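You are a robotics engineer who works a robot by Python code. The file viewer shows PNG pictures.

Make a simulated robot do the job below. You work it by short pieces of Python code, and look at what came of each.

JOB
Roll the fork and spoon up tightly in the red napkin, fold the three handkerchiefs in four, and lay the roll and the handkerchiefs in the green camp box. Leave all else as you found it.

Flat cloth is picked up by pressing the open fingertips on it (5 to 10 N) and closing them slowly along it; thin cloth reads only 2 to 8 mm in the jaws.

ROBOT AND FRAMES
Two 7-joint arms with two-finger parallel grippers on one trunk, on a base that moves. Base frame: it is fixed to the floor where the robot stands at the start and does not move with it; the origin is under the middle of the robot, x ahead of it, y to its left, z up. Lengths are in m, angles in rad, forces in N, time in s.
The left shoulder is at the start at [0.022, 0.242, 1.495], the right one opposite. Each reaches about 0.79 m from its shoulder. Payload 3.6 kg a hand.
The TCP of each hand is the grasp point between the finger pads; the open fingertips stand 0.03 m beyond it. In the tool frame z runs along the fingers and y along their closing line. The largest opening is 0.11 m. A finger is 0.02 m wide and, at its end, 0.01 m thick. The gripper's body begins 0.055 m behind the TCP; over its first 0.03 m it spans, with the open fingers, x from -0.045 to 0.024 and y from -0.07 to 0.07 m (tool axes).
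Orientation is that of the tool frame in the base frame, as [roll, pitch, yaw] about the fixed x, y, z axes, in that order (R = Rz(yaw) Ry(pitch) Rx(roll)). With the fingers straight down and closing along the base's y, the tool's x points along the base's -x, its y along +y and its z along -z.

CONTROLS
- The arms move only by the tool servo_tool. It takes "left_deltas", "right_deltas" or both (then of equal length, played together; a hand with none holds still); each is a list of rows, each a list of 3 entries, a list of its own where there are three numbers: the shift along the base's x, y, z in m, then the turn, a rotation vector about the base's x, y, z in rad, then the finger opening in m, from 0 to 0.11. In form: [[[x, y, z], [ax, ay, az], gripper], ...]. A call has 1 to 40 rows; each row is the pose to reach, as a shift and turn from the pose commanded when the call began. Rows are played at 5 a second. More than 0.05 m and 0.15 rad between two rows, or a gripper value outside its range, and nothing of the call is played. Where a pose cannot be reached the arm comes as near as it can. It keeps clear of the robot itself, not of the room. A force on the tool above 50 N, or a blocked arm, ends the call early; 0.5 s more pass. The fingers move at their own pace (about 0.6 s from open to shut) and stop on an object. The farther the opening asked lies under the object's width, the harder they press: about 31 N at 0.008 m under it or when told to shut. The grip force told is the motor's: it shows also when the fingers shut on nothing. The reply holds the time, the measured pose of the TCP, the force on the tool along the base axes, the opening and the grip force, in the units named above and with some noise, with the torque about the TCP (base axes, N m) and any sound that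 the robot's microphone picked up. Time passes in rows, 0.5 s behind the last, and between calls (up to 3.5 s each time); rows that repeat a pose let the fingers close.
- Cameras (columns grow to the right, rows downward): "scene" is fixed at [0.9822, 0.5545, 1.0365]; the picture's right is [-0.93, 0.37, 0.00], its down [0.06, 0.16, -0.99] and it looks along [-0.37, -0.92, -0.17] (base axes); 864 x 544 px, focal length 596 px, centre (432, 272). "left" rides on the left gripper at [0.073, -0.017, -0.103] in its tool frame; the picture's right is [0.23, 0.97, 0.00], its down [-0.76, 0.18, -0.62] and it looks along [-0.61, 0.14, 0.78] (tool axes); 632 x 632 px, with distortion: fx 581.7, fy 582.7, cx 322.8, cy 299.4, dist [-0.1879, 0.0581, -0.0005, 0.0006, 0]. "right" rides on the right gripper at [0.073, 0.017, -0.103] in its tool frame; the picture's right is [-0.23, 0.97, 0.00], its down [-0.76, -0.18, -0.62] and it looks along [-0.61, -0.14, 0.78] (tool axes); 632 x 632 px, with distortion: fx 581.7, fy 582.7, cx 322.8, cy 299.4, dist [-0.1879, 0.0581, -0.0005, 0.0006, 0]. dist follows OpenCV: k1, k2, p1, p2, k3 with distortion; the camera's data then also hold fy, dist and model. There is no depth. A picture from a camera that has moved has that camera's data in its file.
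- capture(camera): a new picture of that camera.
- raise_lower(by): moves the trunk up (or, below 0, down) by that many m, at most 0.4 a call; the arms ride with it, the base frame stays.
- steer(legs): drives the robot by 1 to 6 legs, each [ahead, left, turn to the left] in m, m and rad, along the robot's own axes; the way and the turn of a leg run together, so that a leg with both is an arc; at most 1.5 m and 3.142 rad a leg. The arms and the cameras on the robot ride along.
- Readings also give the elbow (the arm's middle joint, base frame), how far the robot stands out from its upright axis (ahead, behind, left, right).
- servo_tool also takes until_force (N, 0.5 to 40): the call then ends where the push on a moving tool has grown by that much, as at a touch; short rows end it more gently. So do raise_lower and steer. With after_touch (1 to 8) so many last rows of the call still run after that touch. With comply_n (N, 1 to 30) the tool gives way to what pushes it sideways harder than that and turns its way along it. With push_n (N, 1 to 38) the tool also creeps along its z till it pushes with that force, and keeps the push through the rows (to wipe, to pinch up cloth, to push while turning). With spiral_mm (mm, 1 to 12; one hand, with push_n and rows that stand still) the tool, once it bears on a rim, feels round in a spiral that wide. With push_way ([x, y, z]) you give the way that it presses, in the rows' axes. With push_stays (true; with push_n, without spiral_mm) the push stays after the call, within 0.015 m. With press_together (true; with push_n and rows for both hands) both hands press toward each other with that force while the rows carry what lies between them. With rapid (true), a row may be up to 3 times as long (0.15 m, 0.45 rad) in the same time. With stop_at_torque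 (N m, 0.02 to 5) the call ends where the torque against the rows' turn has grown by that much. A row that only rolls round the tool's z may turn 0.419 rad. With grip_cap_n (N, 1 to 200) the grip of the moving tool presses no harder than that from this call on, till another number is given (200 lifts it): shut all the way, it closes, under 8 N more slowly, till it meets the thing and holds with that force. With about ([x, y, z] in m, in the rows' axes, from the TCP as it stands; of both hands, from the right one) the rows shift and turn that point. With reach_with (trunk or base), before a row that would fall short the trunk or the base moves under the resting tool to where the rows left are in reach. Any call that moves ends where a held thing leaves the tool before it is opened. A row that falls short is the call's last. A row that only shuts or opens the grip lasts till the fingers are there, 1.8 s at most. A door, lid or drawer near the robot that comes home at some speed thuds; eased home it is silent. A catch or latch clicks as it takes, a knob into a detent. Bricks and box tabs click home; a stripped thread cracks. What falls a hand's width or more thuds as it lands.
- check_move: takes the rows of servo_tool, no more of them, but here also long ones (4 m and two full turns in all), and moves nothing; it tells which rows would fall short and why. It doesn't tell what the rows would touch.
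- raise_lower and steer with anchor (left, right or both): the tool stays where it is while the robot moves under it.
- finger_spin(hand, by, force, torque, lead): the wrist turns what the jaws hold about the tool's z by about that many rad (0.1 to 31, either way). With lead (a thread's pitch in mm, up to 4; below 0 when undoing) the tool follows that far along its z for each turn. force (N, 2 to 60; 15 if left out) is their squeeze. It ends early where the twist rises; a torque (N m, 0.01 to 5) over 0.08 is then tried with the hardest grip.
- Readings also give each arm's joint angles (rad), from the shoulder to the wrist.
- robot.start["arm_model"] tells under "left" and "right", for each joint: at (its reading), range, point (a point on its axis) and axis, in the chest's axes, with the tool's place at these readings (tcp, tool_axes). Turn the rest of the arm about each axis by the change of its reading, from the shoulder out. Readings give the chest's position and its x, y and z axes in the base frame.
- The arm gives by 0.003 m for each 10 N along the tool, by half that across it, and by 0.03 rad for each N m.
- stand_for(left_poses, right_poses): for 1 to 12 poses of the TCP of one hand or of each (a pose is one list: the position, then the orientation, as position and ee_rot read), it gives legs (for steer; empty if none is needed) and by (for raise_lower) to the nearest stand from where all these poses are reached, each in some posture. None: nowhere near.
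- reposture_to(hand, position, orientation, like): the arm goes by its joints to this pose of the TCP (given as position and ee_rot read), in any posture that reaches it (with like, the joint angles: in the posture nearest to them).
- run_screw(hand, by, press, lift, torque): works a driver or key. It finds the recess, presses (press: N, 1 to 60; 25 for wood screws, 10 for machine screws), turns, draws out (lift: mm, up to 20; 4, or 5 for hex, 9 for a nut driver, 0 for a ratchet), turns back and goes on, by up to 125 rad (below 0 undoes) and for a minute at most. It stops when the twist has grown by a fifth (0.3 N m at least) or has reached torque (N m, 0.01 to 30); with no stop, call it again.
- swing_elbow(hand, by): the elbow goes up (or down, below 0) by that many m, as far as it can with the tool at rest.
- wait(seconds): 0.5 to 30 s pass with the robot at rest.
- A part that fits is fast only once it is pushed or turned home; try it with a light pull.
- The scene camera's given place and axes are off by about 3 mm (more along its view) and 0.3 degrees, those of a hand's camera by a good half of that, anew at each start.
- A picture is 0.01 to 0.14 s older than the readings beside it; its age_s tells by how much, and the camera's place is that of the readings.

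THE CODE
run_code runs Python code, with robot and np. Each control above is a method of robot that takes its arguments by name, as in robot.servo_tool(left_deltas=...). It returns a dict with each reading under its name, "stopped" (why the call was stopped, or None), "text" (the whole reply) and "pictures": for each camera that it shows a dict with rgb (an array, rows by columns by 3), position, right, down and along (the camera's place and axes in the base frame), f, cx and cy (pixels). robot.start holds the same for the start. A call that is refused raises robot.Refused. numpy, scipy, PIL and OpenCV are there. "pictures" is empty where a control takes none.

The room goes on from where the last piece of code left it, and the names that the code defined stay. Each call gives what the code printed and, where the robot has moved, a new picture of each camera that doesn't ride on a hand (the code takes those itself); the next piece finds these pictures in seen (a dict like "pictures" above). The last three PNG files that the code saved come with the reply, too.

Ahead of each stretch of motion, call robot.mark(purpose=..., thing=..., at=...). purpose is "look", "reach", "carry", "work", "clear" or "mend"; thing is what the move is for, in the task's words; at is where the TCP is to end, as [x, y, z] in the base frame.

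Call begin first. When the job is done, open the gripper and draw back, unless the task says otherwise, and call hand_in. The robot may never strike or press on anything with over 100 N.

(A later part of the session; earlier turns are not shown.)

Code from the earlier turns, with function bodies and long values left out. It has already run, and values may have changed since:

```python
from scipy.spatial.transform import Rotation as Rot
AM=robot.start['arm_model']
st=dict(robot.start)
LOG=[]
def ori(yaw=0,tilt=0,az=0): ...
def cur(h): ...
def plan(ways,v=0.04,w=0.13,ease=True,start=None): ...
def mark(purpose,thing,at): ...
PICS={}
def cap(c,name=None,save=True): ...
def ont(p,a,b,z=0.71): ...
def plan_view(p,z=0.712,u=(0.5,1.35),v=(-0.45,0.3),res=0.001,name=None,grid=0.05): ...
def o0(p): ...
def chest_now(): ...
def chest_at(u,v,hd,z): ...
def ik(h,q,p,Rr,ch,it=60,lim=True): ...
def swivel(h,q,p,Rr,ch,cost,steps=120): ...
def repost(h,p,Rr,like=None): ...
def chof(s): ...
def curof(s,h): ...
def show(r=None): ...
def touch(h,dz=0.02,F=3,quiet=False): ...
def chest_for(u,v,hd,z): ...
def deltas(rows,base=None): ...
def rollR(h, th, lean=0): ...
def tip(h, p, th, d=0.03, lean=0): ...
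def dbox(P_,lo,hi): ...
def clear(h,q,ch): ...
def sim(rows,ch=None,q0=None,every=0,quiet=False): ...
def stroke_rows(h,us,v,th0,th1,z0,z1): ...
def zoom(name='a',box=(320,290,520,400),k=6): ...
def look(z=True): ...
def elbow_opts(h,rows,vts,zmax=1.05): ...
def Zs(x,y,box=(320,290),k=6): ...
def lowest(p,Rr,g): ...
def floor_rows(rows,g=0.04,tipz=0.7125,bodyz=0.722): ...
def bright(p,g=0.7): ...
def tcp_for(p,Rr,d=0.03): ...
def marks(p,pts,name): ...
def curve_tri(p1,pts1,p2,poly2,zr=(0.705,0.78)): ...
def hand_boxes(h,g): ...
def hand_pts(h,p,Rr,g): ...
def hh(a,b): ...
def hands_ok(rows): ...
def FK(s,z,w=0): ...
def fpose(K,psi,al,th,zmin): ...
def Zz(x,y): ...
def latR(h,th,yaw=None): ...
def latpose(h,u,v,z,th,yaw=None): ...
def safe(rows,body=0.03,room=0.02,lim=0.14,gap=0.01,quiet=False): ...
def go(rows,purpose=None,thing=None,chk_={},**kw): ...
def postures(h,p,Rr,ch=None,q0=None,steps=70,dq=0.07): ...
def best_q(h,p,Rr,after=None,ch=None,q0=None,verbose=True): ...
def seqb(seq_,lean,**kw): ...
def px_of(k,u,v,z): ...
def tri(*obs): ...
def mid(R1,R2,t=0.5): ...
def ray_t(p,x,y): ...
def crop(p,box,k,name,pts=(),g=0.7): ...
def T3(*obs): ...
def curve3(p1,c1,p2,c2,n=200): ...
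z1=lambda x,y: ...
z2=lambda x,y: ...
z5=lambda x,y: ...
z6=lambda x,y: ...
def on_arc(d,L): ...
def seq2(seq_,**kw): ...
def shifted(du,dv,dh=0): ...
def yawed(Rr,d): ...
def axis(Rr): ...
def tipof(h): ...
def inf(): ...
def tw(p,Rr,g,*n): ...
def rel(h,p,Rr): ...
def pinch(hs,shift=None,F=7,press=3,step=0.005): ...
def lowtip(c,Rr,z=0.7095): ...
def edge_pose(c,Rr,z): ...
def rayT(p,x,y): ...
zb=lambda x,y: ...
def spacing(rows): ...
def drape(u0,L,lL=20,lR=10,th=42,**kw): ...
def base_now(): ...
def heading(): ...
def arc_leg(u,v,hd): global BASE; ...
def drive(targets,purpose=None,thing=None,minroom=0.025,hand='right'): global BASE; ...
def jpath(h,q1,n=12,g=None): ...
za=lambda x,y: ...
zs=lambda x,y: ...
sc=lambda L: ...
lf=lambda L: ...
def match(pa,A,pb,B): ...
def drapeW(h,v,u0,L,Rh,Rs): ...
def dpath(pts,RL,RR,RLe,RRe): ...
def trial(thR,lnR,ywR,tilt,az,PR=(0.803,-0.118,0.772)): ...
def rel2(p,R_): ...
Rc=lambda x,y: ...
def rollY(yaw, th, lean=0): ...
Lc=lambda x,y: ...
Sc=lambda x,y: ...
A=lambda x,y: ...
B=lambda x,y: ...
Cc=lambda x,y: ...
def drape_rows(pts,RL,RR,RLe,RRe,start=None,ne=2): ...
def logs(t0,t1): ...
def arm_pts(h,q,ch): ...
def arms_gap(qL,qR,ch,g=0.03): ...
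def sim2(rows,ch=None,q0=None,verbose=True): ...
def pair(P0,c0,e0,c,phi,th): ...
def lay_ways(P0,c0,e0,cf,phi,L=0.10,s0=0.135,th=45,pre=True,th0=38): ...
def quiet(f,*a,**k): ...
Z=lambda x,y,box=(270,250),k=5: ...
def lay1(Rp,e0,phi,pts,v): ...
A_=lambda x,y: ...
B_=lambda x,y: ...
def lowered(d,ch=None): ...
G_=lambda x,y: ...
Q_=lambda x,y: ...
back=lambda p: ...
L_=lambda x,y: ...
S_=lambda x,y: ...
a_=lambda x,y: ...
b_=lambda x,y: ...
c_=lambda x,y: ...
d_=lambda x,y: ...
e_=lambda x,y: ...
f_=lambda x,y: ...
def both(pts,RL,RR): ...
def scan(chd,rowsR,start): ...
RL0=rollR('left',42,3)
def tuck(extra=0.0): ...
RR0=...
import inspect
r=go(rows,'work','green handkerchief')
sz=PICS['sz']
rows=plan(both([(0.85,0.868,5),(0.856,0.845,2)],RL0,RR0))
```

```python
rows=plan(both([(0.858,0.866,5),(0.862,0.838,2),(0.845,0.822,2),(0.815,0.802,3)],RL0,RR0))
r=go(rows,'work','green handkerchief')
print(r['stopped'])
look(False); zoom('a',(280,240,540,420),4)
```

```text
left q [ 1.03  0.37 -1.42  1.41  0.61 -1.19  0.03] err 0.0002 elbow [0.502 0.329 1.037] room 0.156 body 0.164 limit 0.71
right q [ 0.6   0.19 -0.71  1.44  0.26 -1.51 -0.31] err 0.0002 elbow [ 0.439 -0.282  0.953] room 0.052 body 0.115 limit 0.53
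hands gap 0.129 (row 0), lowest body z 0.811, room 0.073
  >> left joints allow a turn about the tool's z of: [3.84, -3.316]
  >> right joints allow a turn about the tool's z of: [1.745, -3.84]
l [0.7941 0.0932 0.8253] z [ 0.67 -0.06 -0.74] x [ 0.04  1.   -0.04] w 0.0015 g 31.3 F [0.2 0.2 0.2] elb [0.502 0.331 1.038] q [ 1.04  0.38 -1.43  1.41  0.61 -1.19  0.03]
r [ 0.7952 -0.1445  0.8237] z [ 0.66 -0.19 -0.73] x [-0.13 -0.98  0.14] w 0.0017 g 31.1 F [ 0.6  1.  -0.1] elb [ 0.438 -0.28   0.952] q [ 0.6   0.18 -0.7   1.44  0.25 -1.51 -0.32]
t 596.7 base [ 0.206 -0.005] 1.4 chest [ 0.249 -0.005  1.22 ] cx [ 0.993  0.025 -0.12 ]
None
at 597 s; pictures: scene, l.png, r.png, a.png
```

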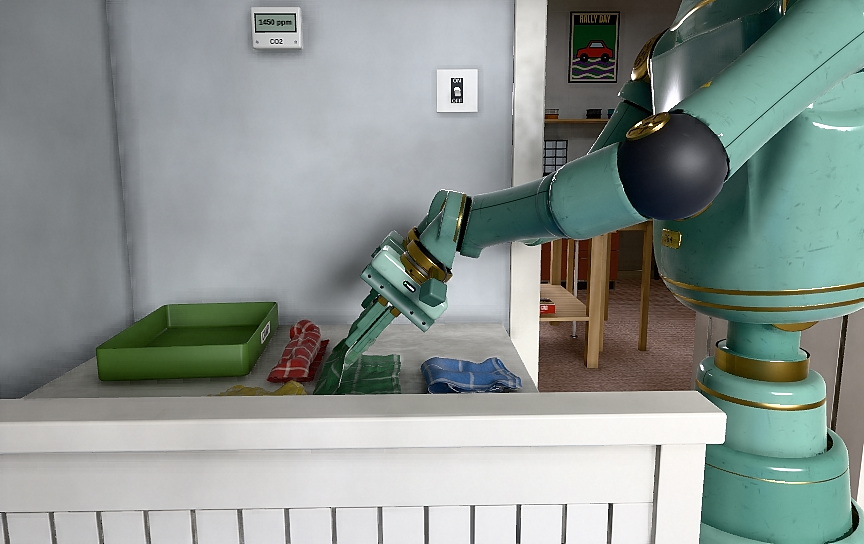

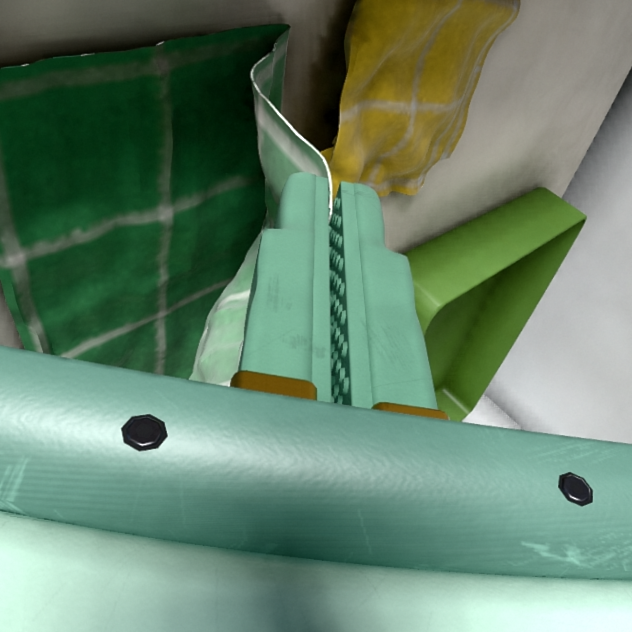

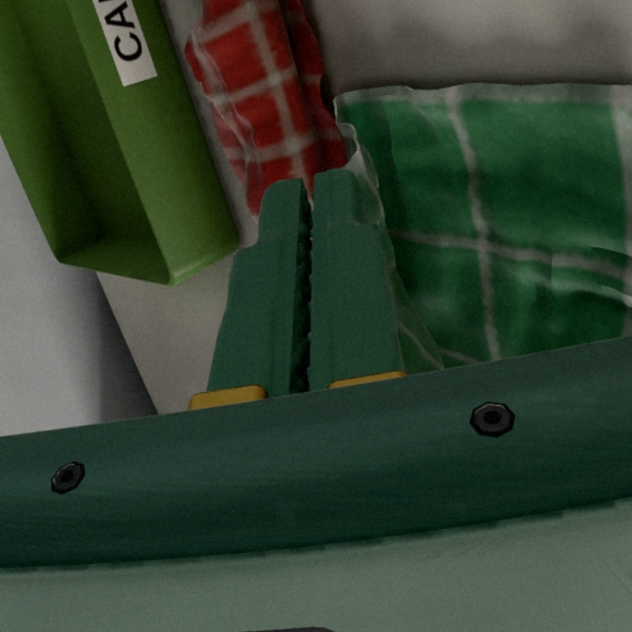

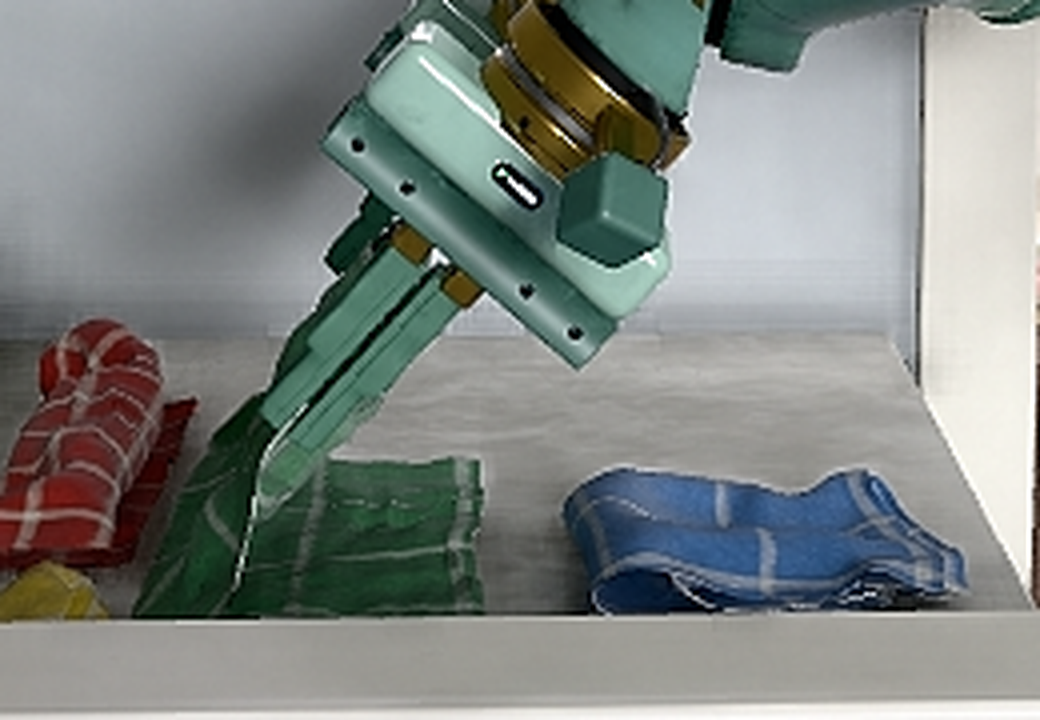

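```python
pl=PICS['l'];pr=PICS['r'];sz=PICS['sz']
for p in [(288,25),(160,42),(0,68),(10,262),(45,352)]: print('l',ont(pl,*p,0.711))
for p in [(335,96),(450,87),(625,86),(628,200),(630,320)]: print('r',ont(pr,*p,0.711))
for p in [(480,460),(486,500),(484,610)]: print('s',ont(sz,280+p[0]/4,240+p[1]/4,0.712))
plan_view(pl,0.711,(0.7,1.1),(-0.2,0.2),0.0005,'a')
plan_view(pr,0.711,(0.7,1.1),(-0.3,0.1),0.0005,'b')
print(tipof('left'),tipof('right'))
```

```text
l [0.8718 0.1048 0.711 ]
l [0.8159 0.1011 0.711 ]
l [0.7619 0.0981 0.711 ]
l [0.7576 0.0246 0.711 ]
l [ 0.7659 -0.0296  0.711 ]
r [ 0.8939 -0.1604  0.711 ]
r [ 0.8337 -0.1604  0.711 ]
r [ 0.7691 -0.1582  0.711 ]
r [ 0.7691 -0.1207  0.711 ]
r [ 0.7678 -0.0744  0.711 ]
s [ 0.7594 -0.1586  0.712 ]
s [ 0.7552 -0.1033  0.712 ]
s [0.7525 0.0231 0.712 ]
[0.81420238 0.0915252  0.80305469] [ 0.81487431 -0.15026176  0.80184415]
at 597 s; pictures: a.png, b.png
```

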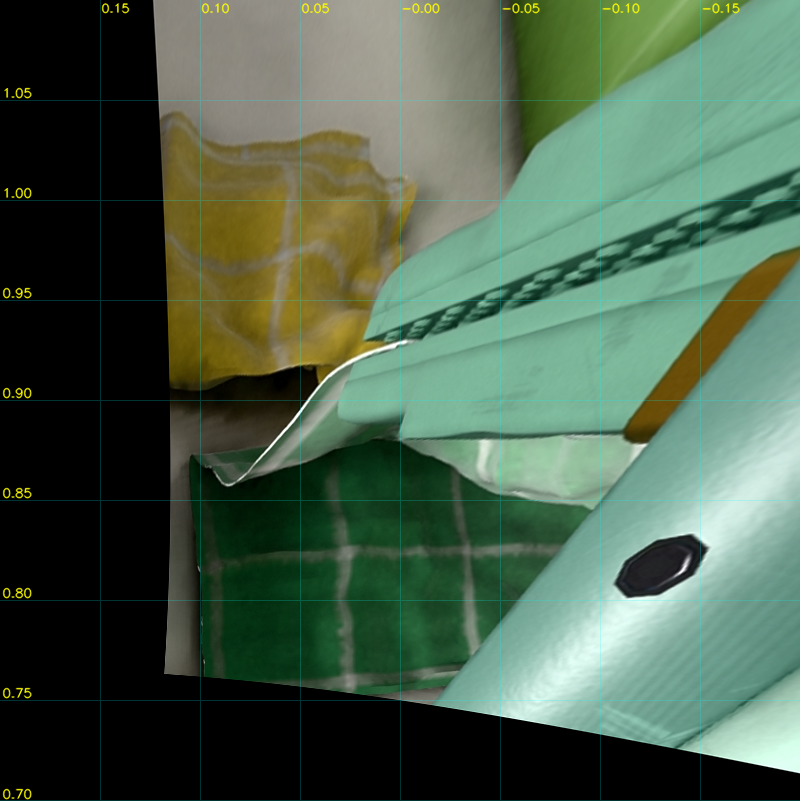

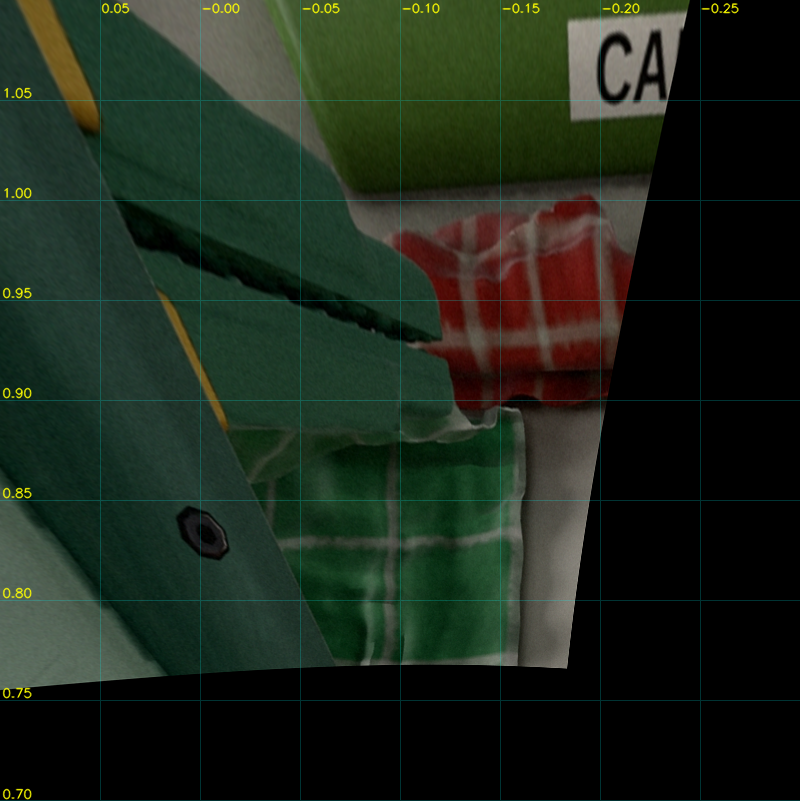

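```python
print(both([(0.775,0.76,3)],RL0,RR0))
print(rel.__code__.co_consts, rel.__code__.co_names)
wl=[tw(np.array([0.778,0.092,0.762]),RL0,0,3), tw(np.array([0.761,0.0915,0.725]),RL0,0,3)]
wr=[tw(np.array([0.787,-0.150,0.762]),RR0,0,3), tw(np.array([0.774,-0.150,0.725]),RR0,0,3)]
rows=plan({'left':wl,'right':wr})
print(spacing(rows)); print(safe(rows))
print(rel('left',np.array([0.761,0.0915,0.725]),RL0))
```

```text
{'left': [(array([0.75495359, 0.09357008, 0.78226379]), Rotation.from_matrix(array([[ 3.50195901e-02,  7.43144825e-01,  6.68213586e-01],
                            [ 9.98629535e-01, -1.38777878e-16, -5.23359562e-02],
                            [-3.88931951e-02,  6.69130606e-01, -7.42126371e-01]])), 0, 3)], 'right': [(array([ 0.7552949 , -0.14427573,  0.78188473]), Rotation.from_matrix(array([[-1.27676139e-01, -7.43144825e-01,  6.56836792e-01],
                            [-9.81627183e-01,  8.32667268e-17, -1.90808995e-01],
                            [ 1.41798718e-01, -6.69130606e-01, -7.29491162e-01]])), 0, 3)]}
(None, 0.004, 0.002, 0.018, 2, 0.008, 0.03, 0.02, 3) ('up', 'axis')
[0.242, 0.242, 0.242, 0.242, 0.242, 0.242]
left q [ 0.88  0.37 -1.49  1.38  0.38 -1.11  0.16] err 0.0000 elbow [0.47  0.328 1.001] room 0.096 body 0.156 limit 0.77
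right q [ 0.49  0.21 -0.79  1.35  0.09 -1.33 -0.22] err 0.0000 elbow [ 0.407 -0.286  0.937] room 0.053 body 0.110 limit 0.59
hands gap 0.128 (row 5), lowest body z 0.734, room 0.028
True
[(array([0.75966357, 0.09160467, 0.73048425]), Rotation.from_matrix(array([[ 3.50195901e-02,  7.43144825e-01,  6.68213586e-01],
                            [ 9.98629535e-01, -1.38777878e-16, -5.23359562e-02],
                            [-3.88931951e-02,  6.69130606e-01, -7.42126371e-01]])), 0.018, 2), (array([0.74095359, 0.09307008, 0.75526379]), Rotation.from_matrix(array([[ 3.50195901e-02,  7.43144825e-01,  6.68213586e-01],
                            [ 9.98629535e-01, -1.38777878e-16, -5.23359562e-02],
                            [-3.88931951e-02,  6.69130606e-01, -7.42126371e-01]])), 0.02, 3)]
at 597 s; pictures: none, as the robot has not moved
```

```python
r=go(rows,'work','green handkerchief')
print(r['stopped'])
look(False); zoom('a',(280,280,540,420),4)
```

```text
left q [ 0.88  0.37 -1.49  1.38  0.38 -1.11  0.16] err 0.0000 elbow [0.47  0.328 1.001] room 0.096 body 0.156 limit 0.77
right q [ 0.49  0.21 -0.79  1.35  0.09 -1.33 -0.22] err 0.0000 elbow [ 0.407 -0.286  0.937] room 0.053 body 0.110 limit 0.59
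hands gap 0.128 (row 5), lowest body z 0.734, room 0.028
  >> left joints allow a turn about the tool's z of: [4.014, -3.142]
  >> right joints allow a turn about the tool's z of: [1.745, -3.84]
l [0.7412 0.0936 0.7467] z [ 0.67 -0.05 -0.74] x [ 0.03  1.   -0.04] w 0.0015 g 31.4 F [-0.1 -0.1  0.2] elb [0.468 0.328 0.999] q [ 0.87  0.37 -1.47  1.38  0.37 -1.11  0.16]
r [ 0.7541 -0.1438  0.747 ] z [ 0.66 -0.19 -0.73] x [-0.13 -0.98  0.14] w 0.0017 g 31.8 F [0.4 0.8 0.1] elb [ 0.409 -0.288  0.938] q [ 0.5   0.21 -0.81  1.35  0.1  -1.34 -0.2 ]
t 598.8 base [ 0.206 -0.005] 1.4 chest [ 0.249 -0.005  1.22 ] cx [ 0.993  0.025 -0.12 ]
None
at 599 s; pictures: scene, l.png, r.png, a.png
```

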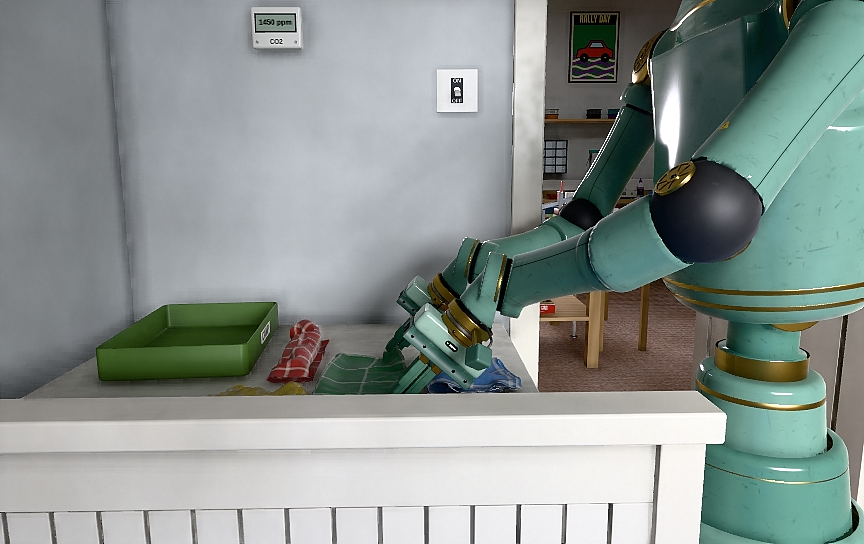

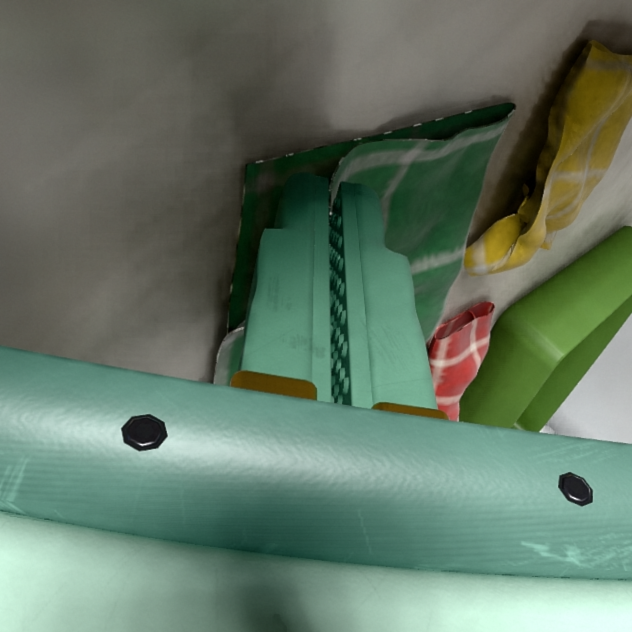

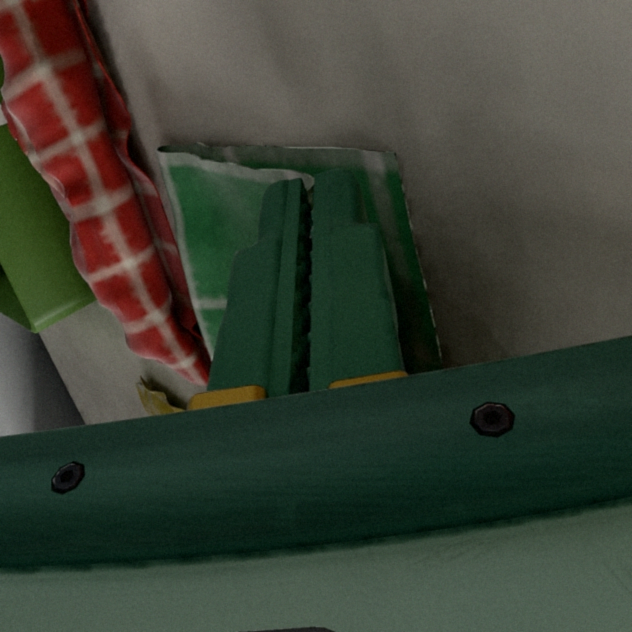

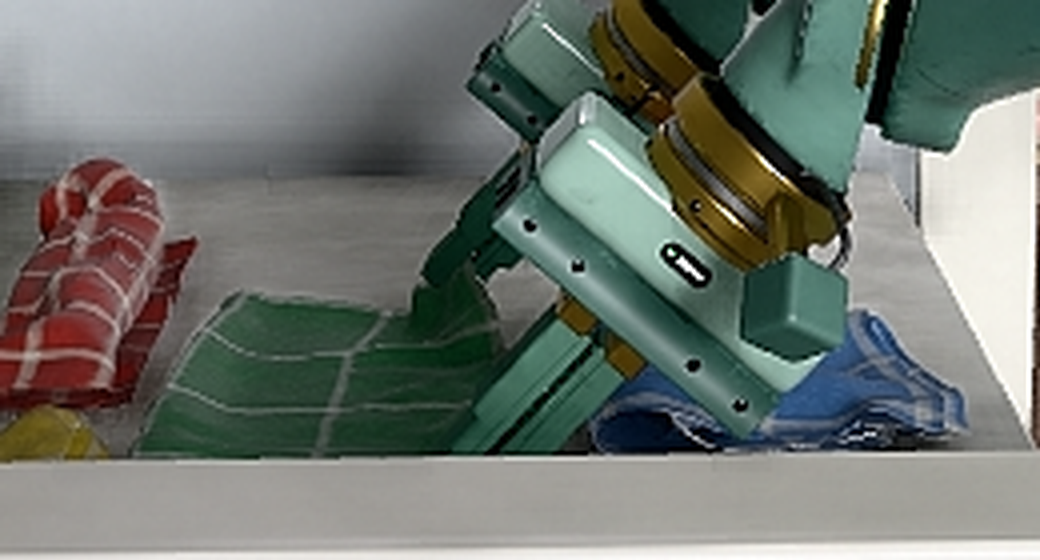

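```python
pL,RLc=cur('left'); pR,RRc=cur('right')
wl=rel('left',pL,RL0); wr=rel('right',pR,RR0)
wl.append((wl[-1][0]+np.array([0.0,0.0,0.085]),RL0,0.02,3))
wr.append((wr[-1][0]+np.array([0.0,0.015,0.085]),RR0,0.03,3))
rows=plan({'left':wl,'right':wr})
r=go(rows,'clear','green handkerchief')
print(r['stopped'])
look(False); zoom('a',(280,280,540,420),4)
```

```text
left q [ 0.94  0.5  -1.35  1.81  0.65 -1.52  0.18] err 0.0001 elbow [0.474 0.367 1.025] room 0.096 body 0.156 limit 0.70
right q [ 0.45  0.15 -0.67  1.75  0.27 -1.79 -0.26] err 0.0001 elbow [ 0.399 -0.273  0.931] room 0.055 body 0.099 limit 0.56
hands gap 0.109 (row 7), lowest body z 0.737, room 0.027
  >> left joints allow a turn about the tool's z of: [4.014, -3.142]
  >> right joints allow a turn about the tool's z of: [1.047, -4.014]
l [0.7211 0.0948 0.8627] z [ 0.67 -0.05 -0.74] x [ 0.04  1.   -0.03] w 0.0185 g 0.1 F [-0.3  0.1  0.4] elb [0.476 0.368 1.03 ] q [ 0.96  0.5  -1.38  1.82  0.66 -1.52  0.2 ]
r [ 0.7347 -0.1234  0.8618] z [ 0.65 -0.19 -0.73] x [-0.12 -0.98  0.14] w 0.0299 g 0.0 F [ 0.5  1.  -0.2] elb [ 0.399 -0.274  0.932] q [ 0.45  0.16 -0.67  1.75  0.28 -1.8  -0.26]
t 600.9 base [ 0.206 -0.005] 1.4 chest [ 0.249 -0.005  1.22 ] cx [ 0.993  0.025 -0.12 ]
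None
at 601 s; pictures: scene, l.png, r.png, a.png
```

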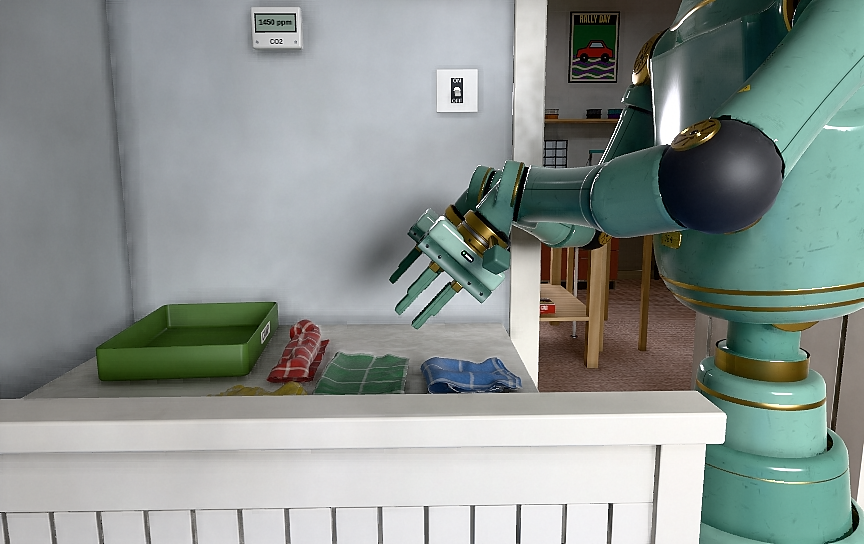

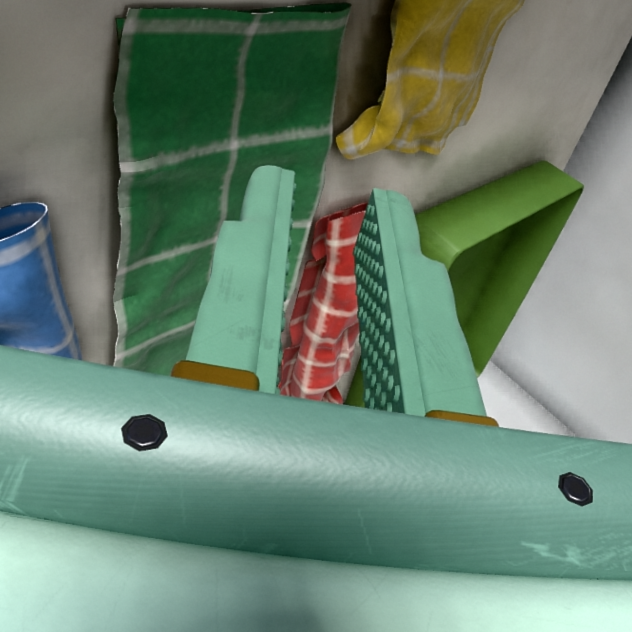

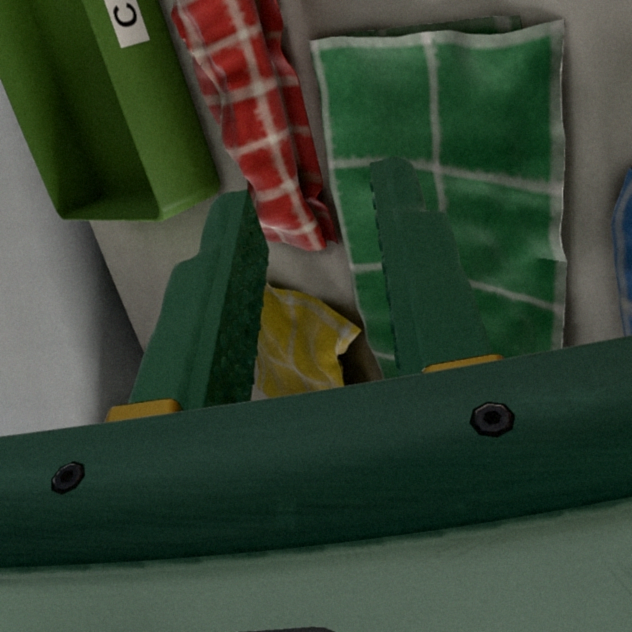

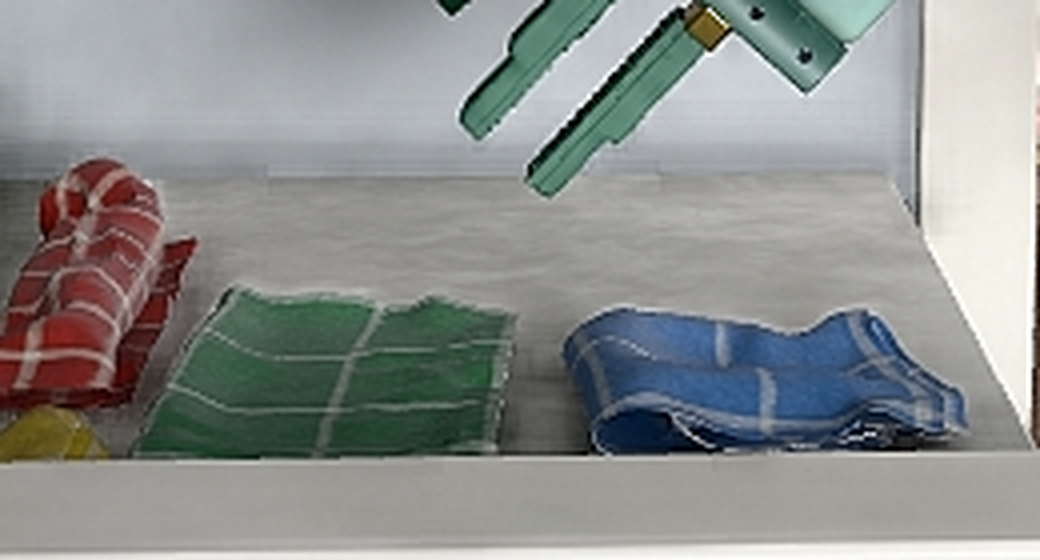

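```python
pl=PICS['l'];pr=PICS['r'];sz=PICS['sz']
PICS['gf_l']=pl;PICS['gf_r']=pr;PICS['gf_s']=sz
plan_view(pl,0.714,(0.65,1.1),(-0.25,0.2),0.0005,'a')
plan_view(pr,0.714,(0.65,1.1),(-0.3,0.15),0.0005,'b')
print(type(LOG),len(LOG)); print(LOG[-1] if not isinstance(LOG[-1],dict) else LOG[-1].keys())
print(st.keys())
```

```text
<class 'list'> 217
dict_keys(['stopped', 'text', 't', 'left_position', 'left_ee_rot', 'left_contact_force', 'left_torque', 'left_width', 'left_grasp_force', 'left_joint angles', 'left_elbow', 'right_position', 'right_ee_rot', 'right_contact_force', 'right_torque', 'right_width', 'right_grasp_force', 'right_joint angles', 'right_elbow', "left joints allow a turn about the tool's z of", "right joints allow a turn about the tool's z of", 'trunk travel left (down, up)', 'robot x, y, heading', 'stands out', 'chest position', 'chest axes', 'stops so far'])
dict_keys(['stopped', 'text', 't', 'left_position', 'left_ee_rot', 'left_contact_force', 'left_torque', 'left_width', 'left_grasp_force', 'left_joint angles', 'left_elbow', 'right_position', 'right_ee_rot', 'right_contact_force', 'right_torque', 'right_width', 'right_grasp_force', 'right_joint angles', 'right_elbow', 'trunk travel left (down, up)', 'robot x, y, heading', 'stands out', 'chest position', 'chest axes', 'pictures', 'arm_model', "left joints allow a turn about the tool's z of", "right joints allow a turn about the tool's z of", 'left hand out of reach, approached as far as the arm can', 'the right forearm leant on something, up to 24 N', 'stops so far', 'the right forearm leant on something, up to 4 N', 'stopped in row 4 (right hand)', 'left_mean force', 'right_mean force', 'stopped in row 6 (right hand)', 'stopped in row 2 (right hand)', 'the right forearm leant on something, up to 33 N',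 'stopped in row 1 (right hand)', 'stopped in row 10 (left hand)', 'the right forearm leant on something, up to 15 N', 'stopped (right hand)', 'right_still pressing with'])
at 601 s; pictures: a.png, b.png
```

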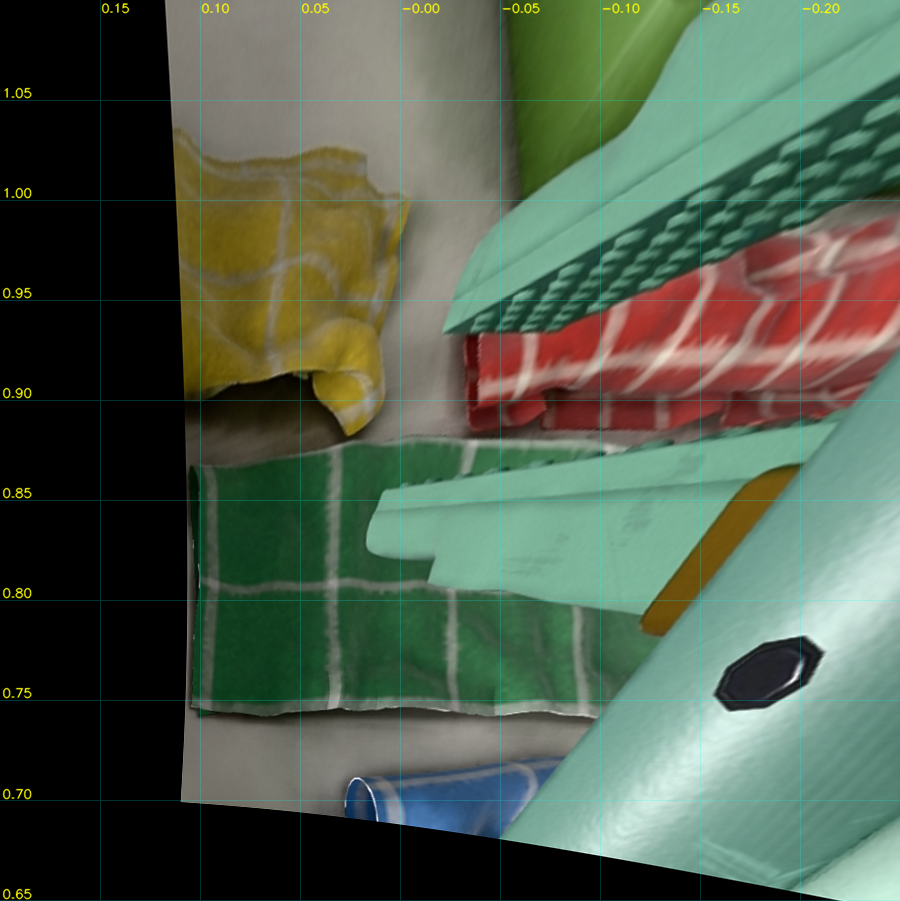

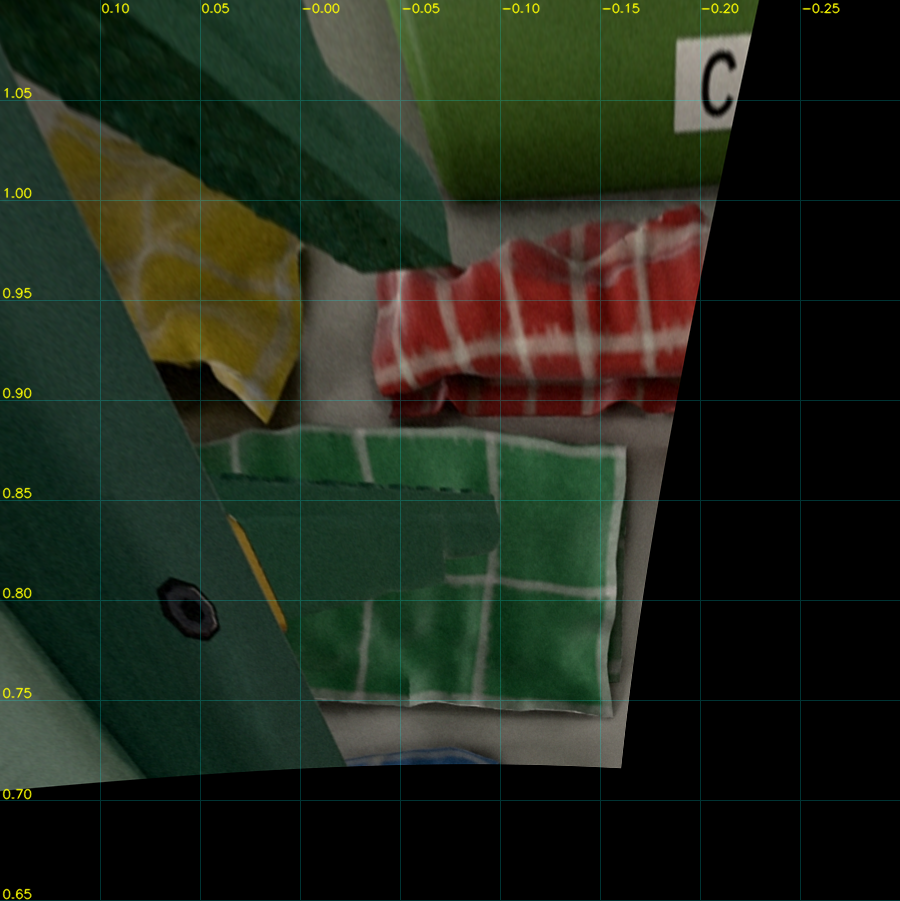

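```python
seen_=set()
for e in LOG:
    if 'chest position' in e:
        cp=np.array(e['chest position']); ca=np.array(e['chest axes']); b=e['robot x, y, heading']
        key=(round(cp[2],2),round(b[0],2),round(b[2],1))
        if key in seen_: continue
        seen_.add(key)
        c,s=np.cos(b[2]),np.sin(b[2]); d=cp[:2]-np.array(b[:2]); loc=np.array([c*d[0]+s*d[1],-s*d[0]+c*d[1]])
        print(round(e['t'],1),np.round(b,3),np.round(loc,3),round(cp[2],3),'bow',round(np.degrees(np.arcsin(-ca[0][2])),1),e['trunk travel left (down, up)'],e['stands out'])
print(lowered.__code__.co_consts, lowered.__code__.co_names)
print(chest_now())
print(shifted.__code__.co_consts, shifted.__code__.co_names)
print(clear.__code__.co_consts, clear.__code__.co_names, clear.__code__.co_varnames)
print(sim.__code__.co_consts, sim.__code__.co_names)
```

```text
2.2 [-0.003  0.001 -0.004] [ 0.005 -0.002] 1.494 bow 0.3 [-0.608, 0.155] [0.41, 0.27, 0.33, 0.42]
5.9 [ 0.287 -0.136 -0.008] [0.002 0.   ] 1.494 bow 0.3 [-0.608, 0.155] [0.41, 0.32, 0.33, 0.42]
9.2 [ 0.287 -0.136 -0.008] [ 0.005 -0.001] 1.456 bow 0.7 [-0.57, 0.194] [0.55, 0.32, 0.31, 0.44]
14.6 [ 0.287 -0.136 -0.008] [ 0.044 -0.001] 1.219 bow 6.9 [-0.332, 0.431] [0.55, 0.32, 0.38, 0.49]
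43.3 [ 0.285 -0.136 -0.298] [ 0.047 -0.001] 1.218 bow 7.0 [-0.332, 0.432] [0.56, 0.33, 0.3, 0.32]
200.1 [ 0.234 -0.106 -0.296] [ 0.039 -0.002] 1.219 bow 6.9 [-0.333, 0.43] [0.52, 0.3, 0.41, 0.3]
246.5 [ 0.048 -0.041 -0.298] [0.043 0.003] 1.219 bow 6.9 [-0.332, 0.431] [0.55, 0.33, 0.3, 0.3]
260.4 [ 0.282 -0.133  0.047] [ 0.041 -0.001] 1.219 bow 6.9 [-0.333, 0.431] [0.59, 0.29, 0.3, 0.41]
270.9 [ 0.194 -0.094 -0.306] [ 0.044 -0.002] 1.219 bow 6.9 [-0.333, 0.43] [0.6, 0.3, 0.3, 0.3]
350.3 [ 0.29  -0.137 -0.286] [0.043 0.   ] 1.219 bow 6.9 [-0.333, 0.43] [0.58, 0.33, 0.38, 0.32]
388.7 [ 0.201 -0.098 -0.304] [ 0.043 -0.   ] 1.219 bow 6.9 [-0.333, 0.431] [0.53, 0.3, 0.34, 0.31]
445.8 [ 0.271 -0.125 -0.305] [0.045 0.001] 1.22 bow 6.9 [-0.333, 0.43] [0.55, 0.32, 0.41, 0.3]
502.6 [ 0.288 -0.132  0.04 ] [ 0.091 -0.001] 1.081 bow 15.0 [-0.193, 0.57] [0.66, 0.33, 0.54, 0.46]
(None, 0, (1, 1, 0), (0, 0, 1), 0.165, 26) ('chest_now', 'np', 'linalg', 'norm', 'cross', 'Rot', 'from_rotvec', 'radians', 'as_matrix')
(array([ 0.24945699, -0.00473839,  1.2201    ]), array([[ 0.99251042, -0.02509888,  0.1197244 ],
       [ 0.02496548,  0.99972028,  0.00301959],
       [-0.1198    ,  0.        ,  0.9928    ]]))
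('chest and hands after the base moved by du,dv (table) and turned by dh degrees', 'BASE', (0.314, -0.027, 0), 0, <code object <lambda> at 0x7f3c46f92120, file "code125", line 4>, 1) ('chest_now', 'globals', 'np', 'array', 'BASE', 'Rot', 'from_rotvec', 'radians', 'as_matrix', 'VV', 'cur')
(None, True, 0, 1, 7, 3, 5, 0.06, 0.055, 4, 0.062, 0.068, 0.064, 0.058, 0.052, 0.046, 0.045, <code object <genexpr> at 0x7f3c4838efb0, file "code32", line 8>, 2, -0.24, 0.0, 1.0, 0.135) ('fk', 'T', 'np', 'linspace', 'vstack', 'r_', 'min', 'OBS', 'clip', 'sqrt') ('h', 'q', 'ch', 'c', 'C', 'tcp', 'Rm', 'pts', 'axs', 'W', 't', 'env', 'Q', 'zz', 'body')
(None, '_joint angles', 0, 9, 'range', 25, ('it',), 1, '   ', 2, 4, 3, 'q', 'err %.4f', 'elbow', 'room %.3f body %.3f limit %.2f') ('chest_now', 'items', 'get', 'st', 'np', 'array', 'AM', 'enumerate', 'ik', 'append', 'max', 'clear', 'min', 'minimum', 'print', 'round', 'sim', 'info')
at 601 s; pictures: none, as the robot has not moved
```

```python
def chest_at(u,v,hd,z):
    d=1.494-z;bow=np.radians(0.3+0.9*d+84*d*d);off=0.004+0.335*np.sin(bow);h=np.radians(hd)
    return np.array([u+off*np.cos(h),v+off*np.sin(h),z]),(Rot.from_rotvec([0,0,h])*Rot.from_rotvec([0,bow,0])).as_matrix()
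print(chest_at(0.206,-0.005,1.4,1.22)[0],chest_at(0.314,-0.026,23,1.081)[0])
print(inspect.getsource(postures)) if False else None
def allpost(p,Rr,ch,seeds=None):
    out=[]
    for s in seeds or [[0.7,0,-0.7,1.3,0.9,-2.0,-1.6],[0.6,0.0,-0.5,1.6,0.5,-2.0,-0.3],[1.2,0.2,-0.9,0.8,0.5,-1.2,0],[0.6,0.0,-0.5,1.6,0.5,-2.0,2.5],[0.6,0.0,-0.5,1.6,0.5,-2.0,-2.8]]:
        q,e,el=ik('right',np.array(s,float),p,Rr,ch,it=120)
        if e<0.002:
            for q_,el_ in postures('right',p,Rr,ch=ch,q0=q):
                a,b=clear('right',q_,ch);rg=np.array(AM['right']['range']);l=np.minimum(q_-rg[:,0],rg[:,1]-q_).min()
                out.append((min(a,b,l*0.3),q_.round(2),el_.round(3),round(a,3),round(b,3),round(l,2)))
            break
    return sorted(out,key=lambda x:-x[0])
KP={'GP':((0.814,-0.029,0.711),ori(178.5,8,-1.5)),
    'farL':((1.222,-0.14,0.83),yawed(rollY(90,45),3)),'farR':((1.232,-0.283,0.83),yawed(rollY(90,45),3)),
    'farRhi':((1.232,-0.283,0.89),yawed(rollY(90,45),3)),
    'endL':((1.095,-0.147,0.728),yawed(rollY(90,22),3)),'endR':((1.105,-0.29,0.728),yawed(rollY(90,22),3)),
    'Y':((0.915,0.06,0.715),rollY(90,45)),'B':((0.71,-0.05,0.712),rollY(90,5)),
    'Rp':((0.93,-0.165,0.712),rollY(90,10)),'Rl':((1.055,-0.22,0.718),rollY(90,10))}
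for hd,z in [(23,1.219),(23,1.15),(23,1.081),(15,1.081),(15,1.02),(5,1.02)]:
    ch=chest_at(0.314,-0.026,hd,z);print('== hd',hd,'z',z)
    for k,(t,R_) in KP.items():
        P=allpost(tcp_for(t,R_),R_,ch)
        print('  ',k,P[0][1:] if P else None)
```

```text
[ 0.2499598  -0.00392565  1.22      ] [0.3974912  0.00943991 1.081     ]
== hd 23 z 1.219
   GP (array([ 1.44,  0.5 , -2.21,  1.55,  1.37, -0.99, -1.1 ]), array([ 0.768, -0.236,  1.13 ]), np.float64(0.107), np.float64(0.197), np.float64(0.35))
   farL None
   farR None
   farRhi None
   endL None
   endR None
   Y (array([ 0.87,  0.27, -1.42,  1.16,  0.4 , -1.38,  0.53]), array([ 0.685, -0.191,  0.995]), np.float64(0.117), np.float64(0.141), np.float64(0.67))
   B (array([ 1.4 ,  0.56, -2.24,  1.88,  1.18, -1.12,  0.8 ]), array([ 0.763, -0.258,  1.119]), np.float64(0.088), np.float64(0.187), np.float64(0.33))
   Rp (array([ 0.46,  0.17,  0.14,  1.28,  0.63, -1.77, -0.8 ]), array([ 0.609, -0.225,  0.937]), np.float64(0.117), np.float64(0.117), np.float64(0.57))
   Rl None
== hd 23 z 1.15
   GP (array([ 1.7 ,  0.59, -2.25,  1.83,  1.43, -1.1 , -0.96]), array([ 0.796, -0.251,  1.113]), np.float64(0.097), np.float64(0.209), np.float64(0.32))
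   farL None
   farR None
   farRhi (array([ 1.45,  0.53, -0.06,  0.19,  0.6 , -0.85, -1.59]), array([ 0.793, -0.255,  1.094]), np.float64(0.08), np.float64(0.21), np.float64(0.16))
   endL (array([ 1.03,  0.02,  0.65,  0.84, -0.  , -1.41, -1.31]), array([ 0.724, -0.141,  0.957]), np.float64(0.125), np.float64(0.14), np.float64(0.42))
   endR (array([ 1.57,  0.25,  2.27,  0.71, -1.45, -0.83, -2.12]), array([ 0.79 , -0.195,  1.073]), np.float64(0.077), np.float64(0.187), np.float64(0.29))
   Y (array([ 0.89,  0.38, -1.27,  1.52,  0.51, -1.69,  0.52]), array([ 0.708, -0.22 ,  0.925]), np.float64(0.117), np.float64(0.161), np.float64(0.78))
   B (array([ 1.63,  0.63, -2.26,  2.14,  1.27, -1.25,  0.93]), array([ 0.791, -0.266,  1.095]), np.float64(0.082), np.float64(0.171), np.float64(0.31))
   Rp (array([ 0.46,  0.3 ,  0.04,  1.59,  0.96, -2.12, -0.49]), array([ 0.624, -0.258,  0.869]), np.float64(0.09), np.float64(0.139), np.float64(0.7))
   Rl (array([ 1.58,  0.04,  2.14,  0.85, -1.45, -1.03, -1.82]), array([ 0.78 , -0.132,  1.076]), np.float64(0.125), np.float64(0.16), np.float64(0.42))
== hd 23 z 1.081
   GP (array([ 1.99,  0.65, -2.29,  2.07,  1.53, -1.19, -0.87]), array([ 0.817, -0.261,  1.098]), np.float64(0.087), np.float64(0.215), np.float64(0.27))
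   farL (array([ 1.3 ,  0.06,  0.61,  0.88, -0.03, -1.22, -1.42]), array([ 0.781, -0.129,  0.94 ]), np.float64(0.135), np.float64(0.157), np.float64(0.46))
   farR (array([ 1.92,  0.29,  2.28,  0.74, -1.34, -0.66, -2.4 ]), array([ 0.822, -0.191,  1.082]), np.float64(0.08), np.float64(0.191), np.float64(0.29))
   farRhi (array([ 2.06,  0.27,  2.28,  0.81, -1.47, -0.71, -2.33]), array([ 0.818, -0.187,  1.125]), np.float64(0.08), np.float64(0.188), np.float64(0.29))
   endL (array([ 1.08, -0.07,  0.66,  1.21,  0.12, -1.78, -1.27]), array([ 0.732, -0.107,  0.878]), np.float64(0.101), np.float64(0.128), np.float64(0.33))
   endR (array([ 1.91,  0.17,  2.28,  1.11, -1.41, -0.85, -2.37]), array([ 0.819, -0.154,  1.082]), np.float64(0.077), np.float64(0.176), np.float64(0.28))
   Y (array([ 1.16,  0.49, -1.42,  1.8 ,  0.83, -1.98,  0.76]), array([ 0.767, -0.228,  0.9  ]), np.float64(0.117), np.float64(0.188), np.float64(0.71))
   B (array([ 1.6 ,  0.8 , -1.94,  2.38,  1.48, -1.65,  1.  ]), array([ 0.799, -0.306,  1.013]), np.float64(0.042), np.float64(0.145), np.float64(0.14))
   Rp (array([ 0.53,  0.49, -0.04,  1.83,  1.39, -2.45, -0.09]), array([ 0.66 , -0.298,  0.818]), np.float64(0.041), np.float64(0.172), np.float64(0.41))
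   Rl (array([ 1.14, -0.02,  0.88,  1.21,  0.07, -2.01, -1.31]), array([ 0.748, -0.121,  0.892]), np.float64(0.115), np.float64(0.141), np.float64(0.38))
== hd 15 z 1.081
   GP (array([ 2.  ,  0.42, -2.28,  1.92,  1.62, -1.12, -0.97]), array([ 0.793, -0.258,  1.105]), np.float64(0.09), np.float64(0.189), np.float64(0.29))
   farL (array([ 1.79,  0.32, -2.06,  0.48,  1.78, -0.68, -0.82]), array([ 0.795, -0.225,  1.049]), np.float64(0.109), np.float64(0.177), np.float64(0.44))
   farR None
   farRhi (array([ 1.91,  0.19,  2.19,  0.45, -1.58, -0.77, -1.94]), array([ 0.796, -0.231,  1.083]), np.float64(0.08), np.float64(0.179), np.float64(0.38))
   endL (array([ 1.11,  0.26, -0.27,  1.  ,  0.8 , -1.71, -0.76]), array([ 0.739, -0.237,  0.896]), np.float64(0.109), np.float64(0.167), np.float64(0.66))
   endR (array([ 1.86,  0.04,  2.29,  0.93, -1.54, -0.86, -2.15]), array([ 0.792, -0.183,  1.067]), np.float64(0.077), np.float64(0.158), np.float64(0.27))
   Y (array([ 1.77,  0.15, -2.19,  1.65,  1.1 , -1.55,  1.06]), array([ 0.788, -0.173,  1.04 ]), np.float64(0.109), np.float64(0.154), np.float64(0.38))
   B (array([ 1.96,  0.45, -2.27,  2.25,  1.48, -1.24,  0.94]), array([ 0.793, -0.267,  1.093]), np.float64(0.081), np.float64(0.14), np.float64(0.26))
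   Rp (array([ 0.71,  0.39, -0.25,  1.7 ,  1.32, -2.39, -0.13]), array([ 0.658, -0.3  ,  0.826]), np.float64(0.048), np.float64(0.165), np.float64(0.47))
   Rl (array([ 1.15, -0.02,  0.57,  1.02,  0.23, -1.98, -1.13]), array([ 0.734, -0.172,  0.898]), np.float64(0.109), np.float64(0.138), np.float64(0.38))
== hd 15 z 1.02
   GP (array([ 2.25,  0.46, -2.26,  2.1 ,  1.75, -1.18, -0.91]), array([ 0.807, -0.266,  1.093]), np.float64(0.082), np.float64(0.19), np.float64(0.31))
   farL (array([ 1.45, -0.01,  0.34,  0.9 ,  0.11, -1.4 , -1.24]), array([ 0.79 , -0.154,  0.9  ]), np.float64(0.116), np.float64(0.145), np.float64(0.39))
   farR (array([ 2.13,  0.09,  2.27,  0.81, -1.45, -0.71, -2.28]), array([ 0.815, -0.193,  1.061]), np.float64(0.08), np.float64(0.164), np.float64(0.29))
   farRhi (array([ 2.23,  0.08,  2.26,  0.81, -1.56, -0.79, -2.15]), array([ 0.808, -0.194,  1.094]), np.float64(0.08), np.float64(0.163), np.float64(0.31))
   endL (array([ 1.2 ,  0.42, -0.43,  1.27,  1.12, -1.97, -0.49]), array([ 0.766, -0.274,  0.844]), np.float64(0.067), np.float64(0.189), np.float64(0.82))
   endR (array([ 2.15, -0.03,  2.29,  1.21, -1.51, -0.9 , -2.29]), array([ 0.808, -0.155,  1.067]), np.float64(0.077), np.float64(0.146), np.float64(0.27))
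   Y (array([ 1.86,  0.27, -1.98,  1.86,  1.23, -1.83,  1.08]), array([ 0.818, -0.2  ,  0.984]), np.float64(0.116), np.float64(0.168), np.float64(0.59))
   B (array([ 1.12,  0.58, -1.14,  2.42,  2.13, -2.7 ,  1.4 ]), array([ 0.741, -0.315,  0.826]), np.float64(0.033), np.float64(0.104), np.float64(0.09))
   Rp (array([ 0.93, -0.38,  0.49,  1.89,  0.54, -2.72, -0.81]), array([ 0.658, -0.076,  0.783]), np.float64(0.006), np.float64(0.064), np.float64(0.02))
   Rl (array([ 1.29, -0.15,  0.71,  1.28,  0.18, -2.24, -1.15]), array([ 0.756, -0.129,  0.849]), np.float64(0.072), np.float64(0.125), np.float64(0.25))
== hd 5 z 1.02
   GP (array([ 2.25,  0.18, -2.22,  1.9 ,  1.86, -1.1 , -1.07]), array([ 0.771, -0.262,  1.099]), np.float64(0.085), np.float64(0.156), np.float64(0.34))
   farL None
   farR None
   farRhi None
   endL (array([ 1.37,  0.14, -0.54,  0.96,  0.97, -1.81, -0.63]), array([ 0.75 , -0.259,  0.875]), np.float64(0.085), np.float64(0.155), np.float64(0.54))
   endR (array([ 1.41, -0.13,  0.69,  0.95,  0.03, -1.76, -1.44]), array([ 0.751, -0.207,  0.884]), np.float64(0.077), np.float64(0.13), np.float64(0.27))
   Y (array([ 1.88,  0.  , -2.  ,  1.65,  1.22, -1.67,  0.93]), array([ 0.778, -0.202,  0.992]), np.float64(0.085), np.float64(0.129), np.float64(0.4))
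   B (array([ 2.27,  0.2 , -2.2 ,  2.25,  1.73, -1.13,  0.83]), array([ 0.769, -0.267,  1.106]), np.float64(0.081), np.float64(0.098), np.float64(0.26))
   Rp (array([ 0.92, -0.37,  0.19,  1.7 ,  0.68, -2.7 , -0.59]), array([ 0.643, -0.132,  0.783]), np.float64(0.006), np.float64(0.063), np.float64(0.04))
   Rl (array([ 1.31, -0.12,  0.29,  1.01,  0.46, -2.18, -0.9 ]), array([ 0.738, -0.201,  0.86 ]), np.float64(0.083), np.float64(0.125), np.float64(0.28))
at 601 s; pictures: none, as the robot has not moved
```

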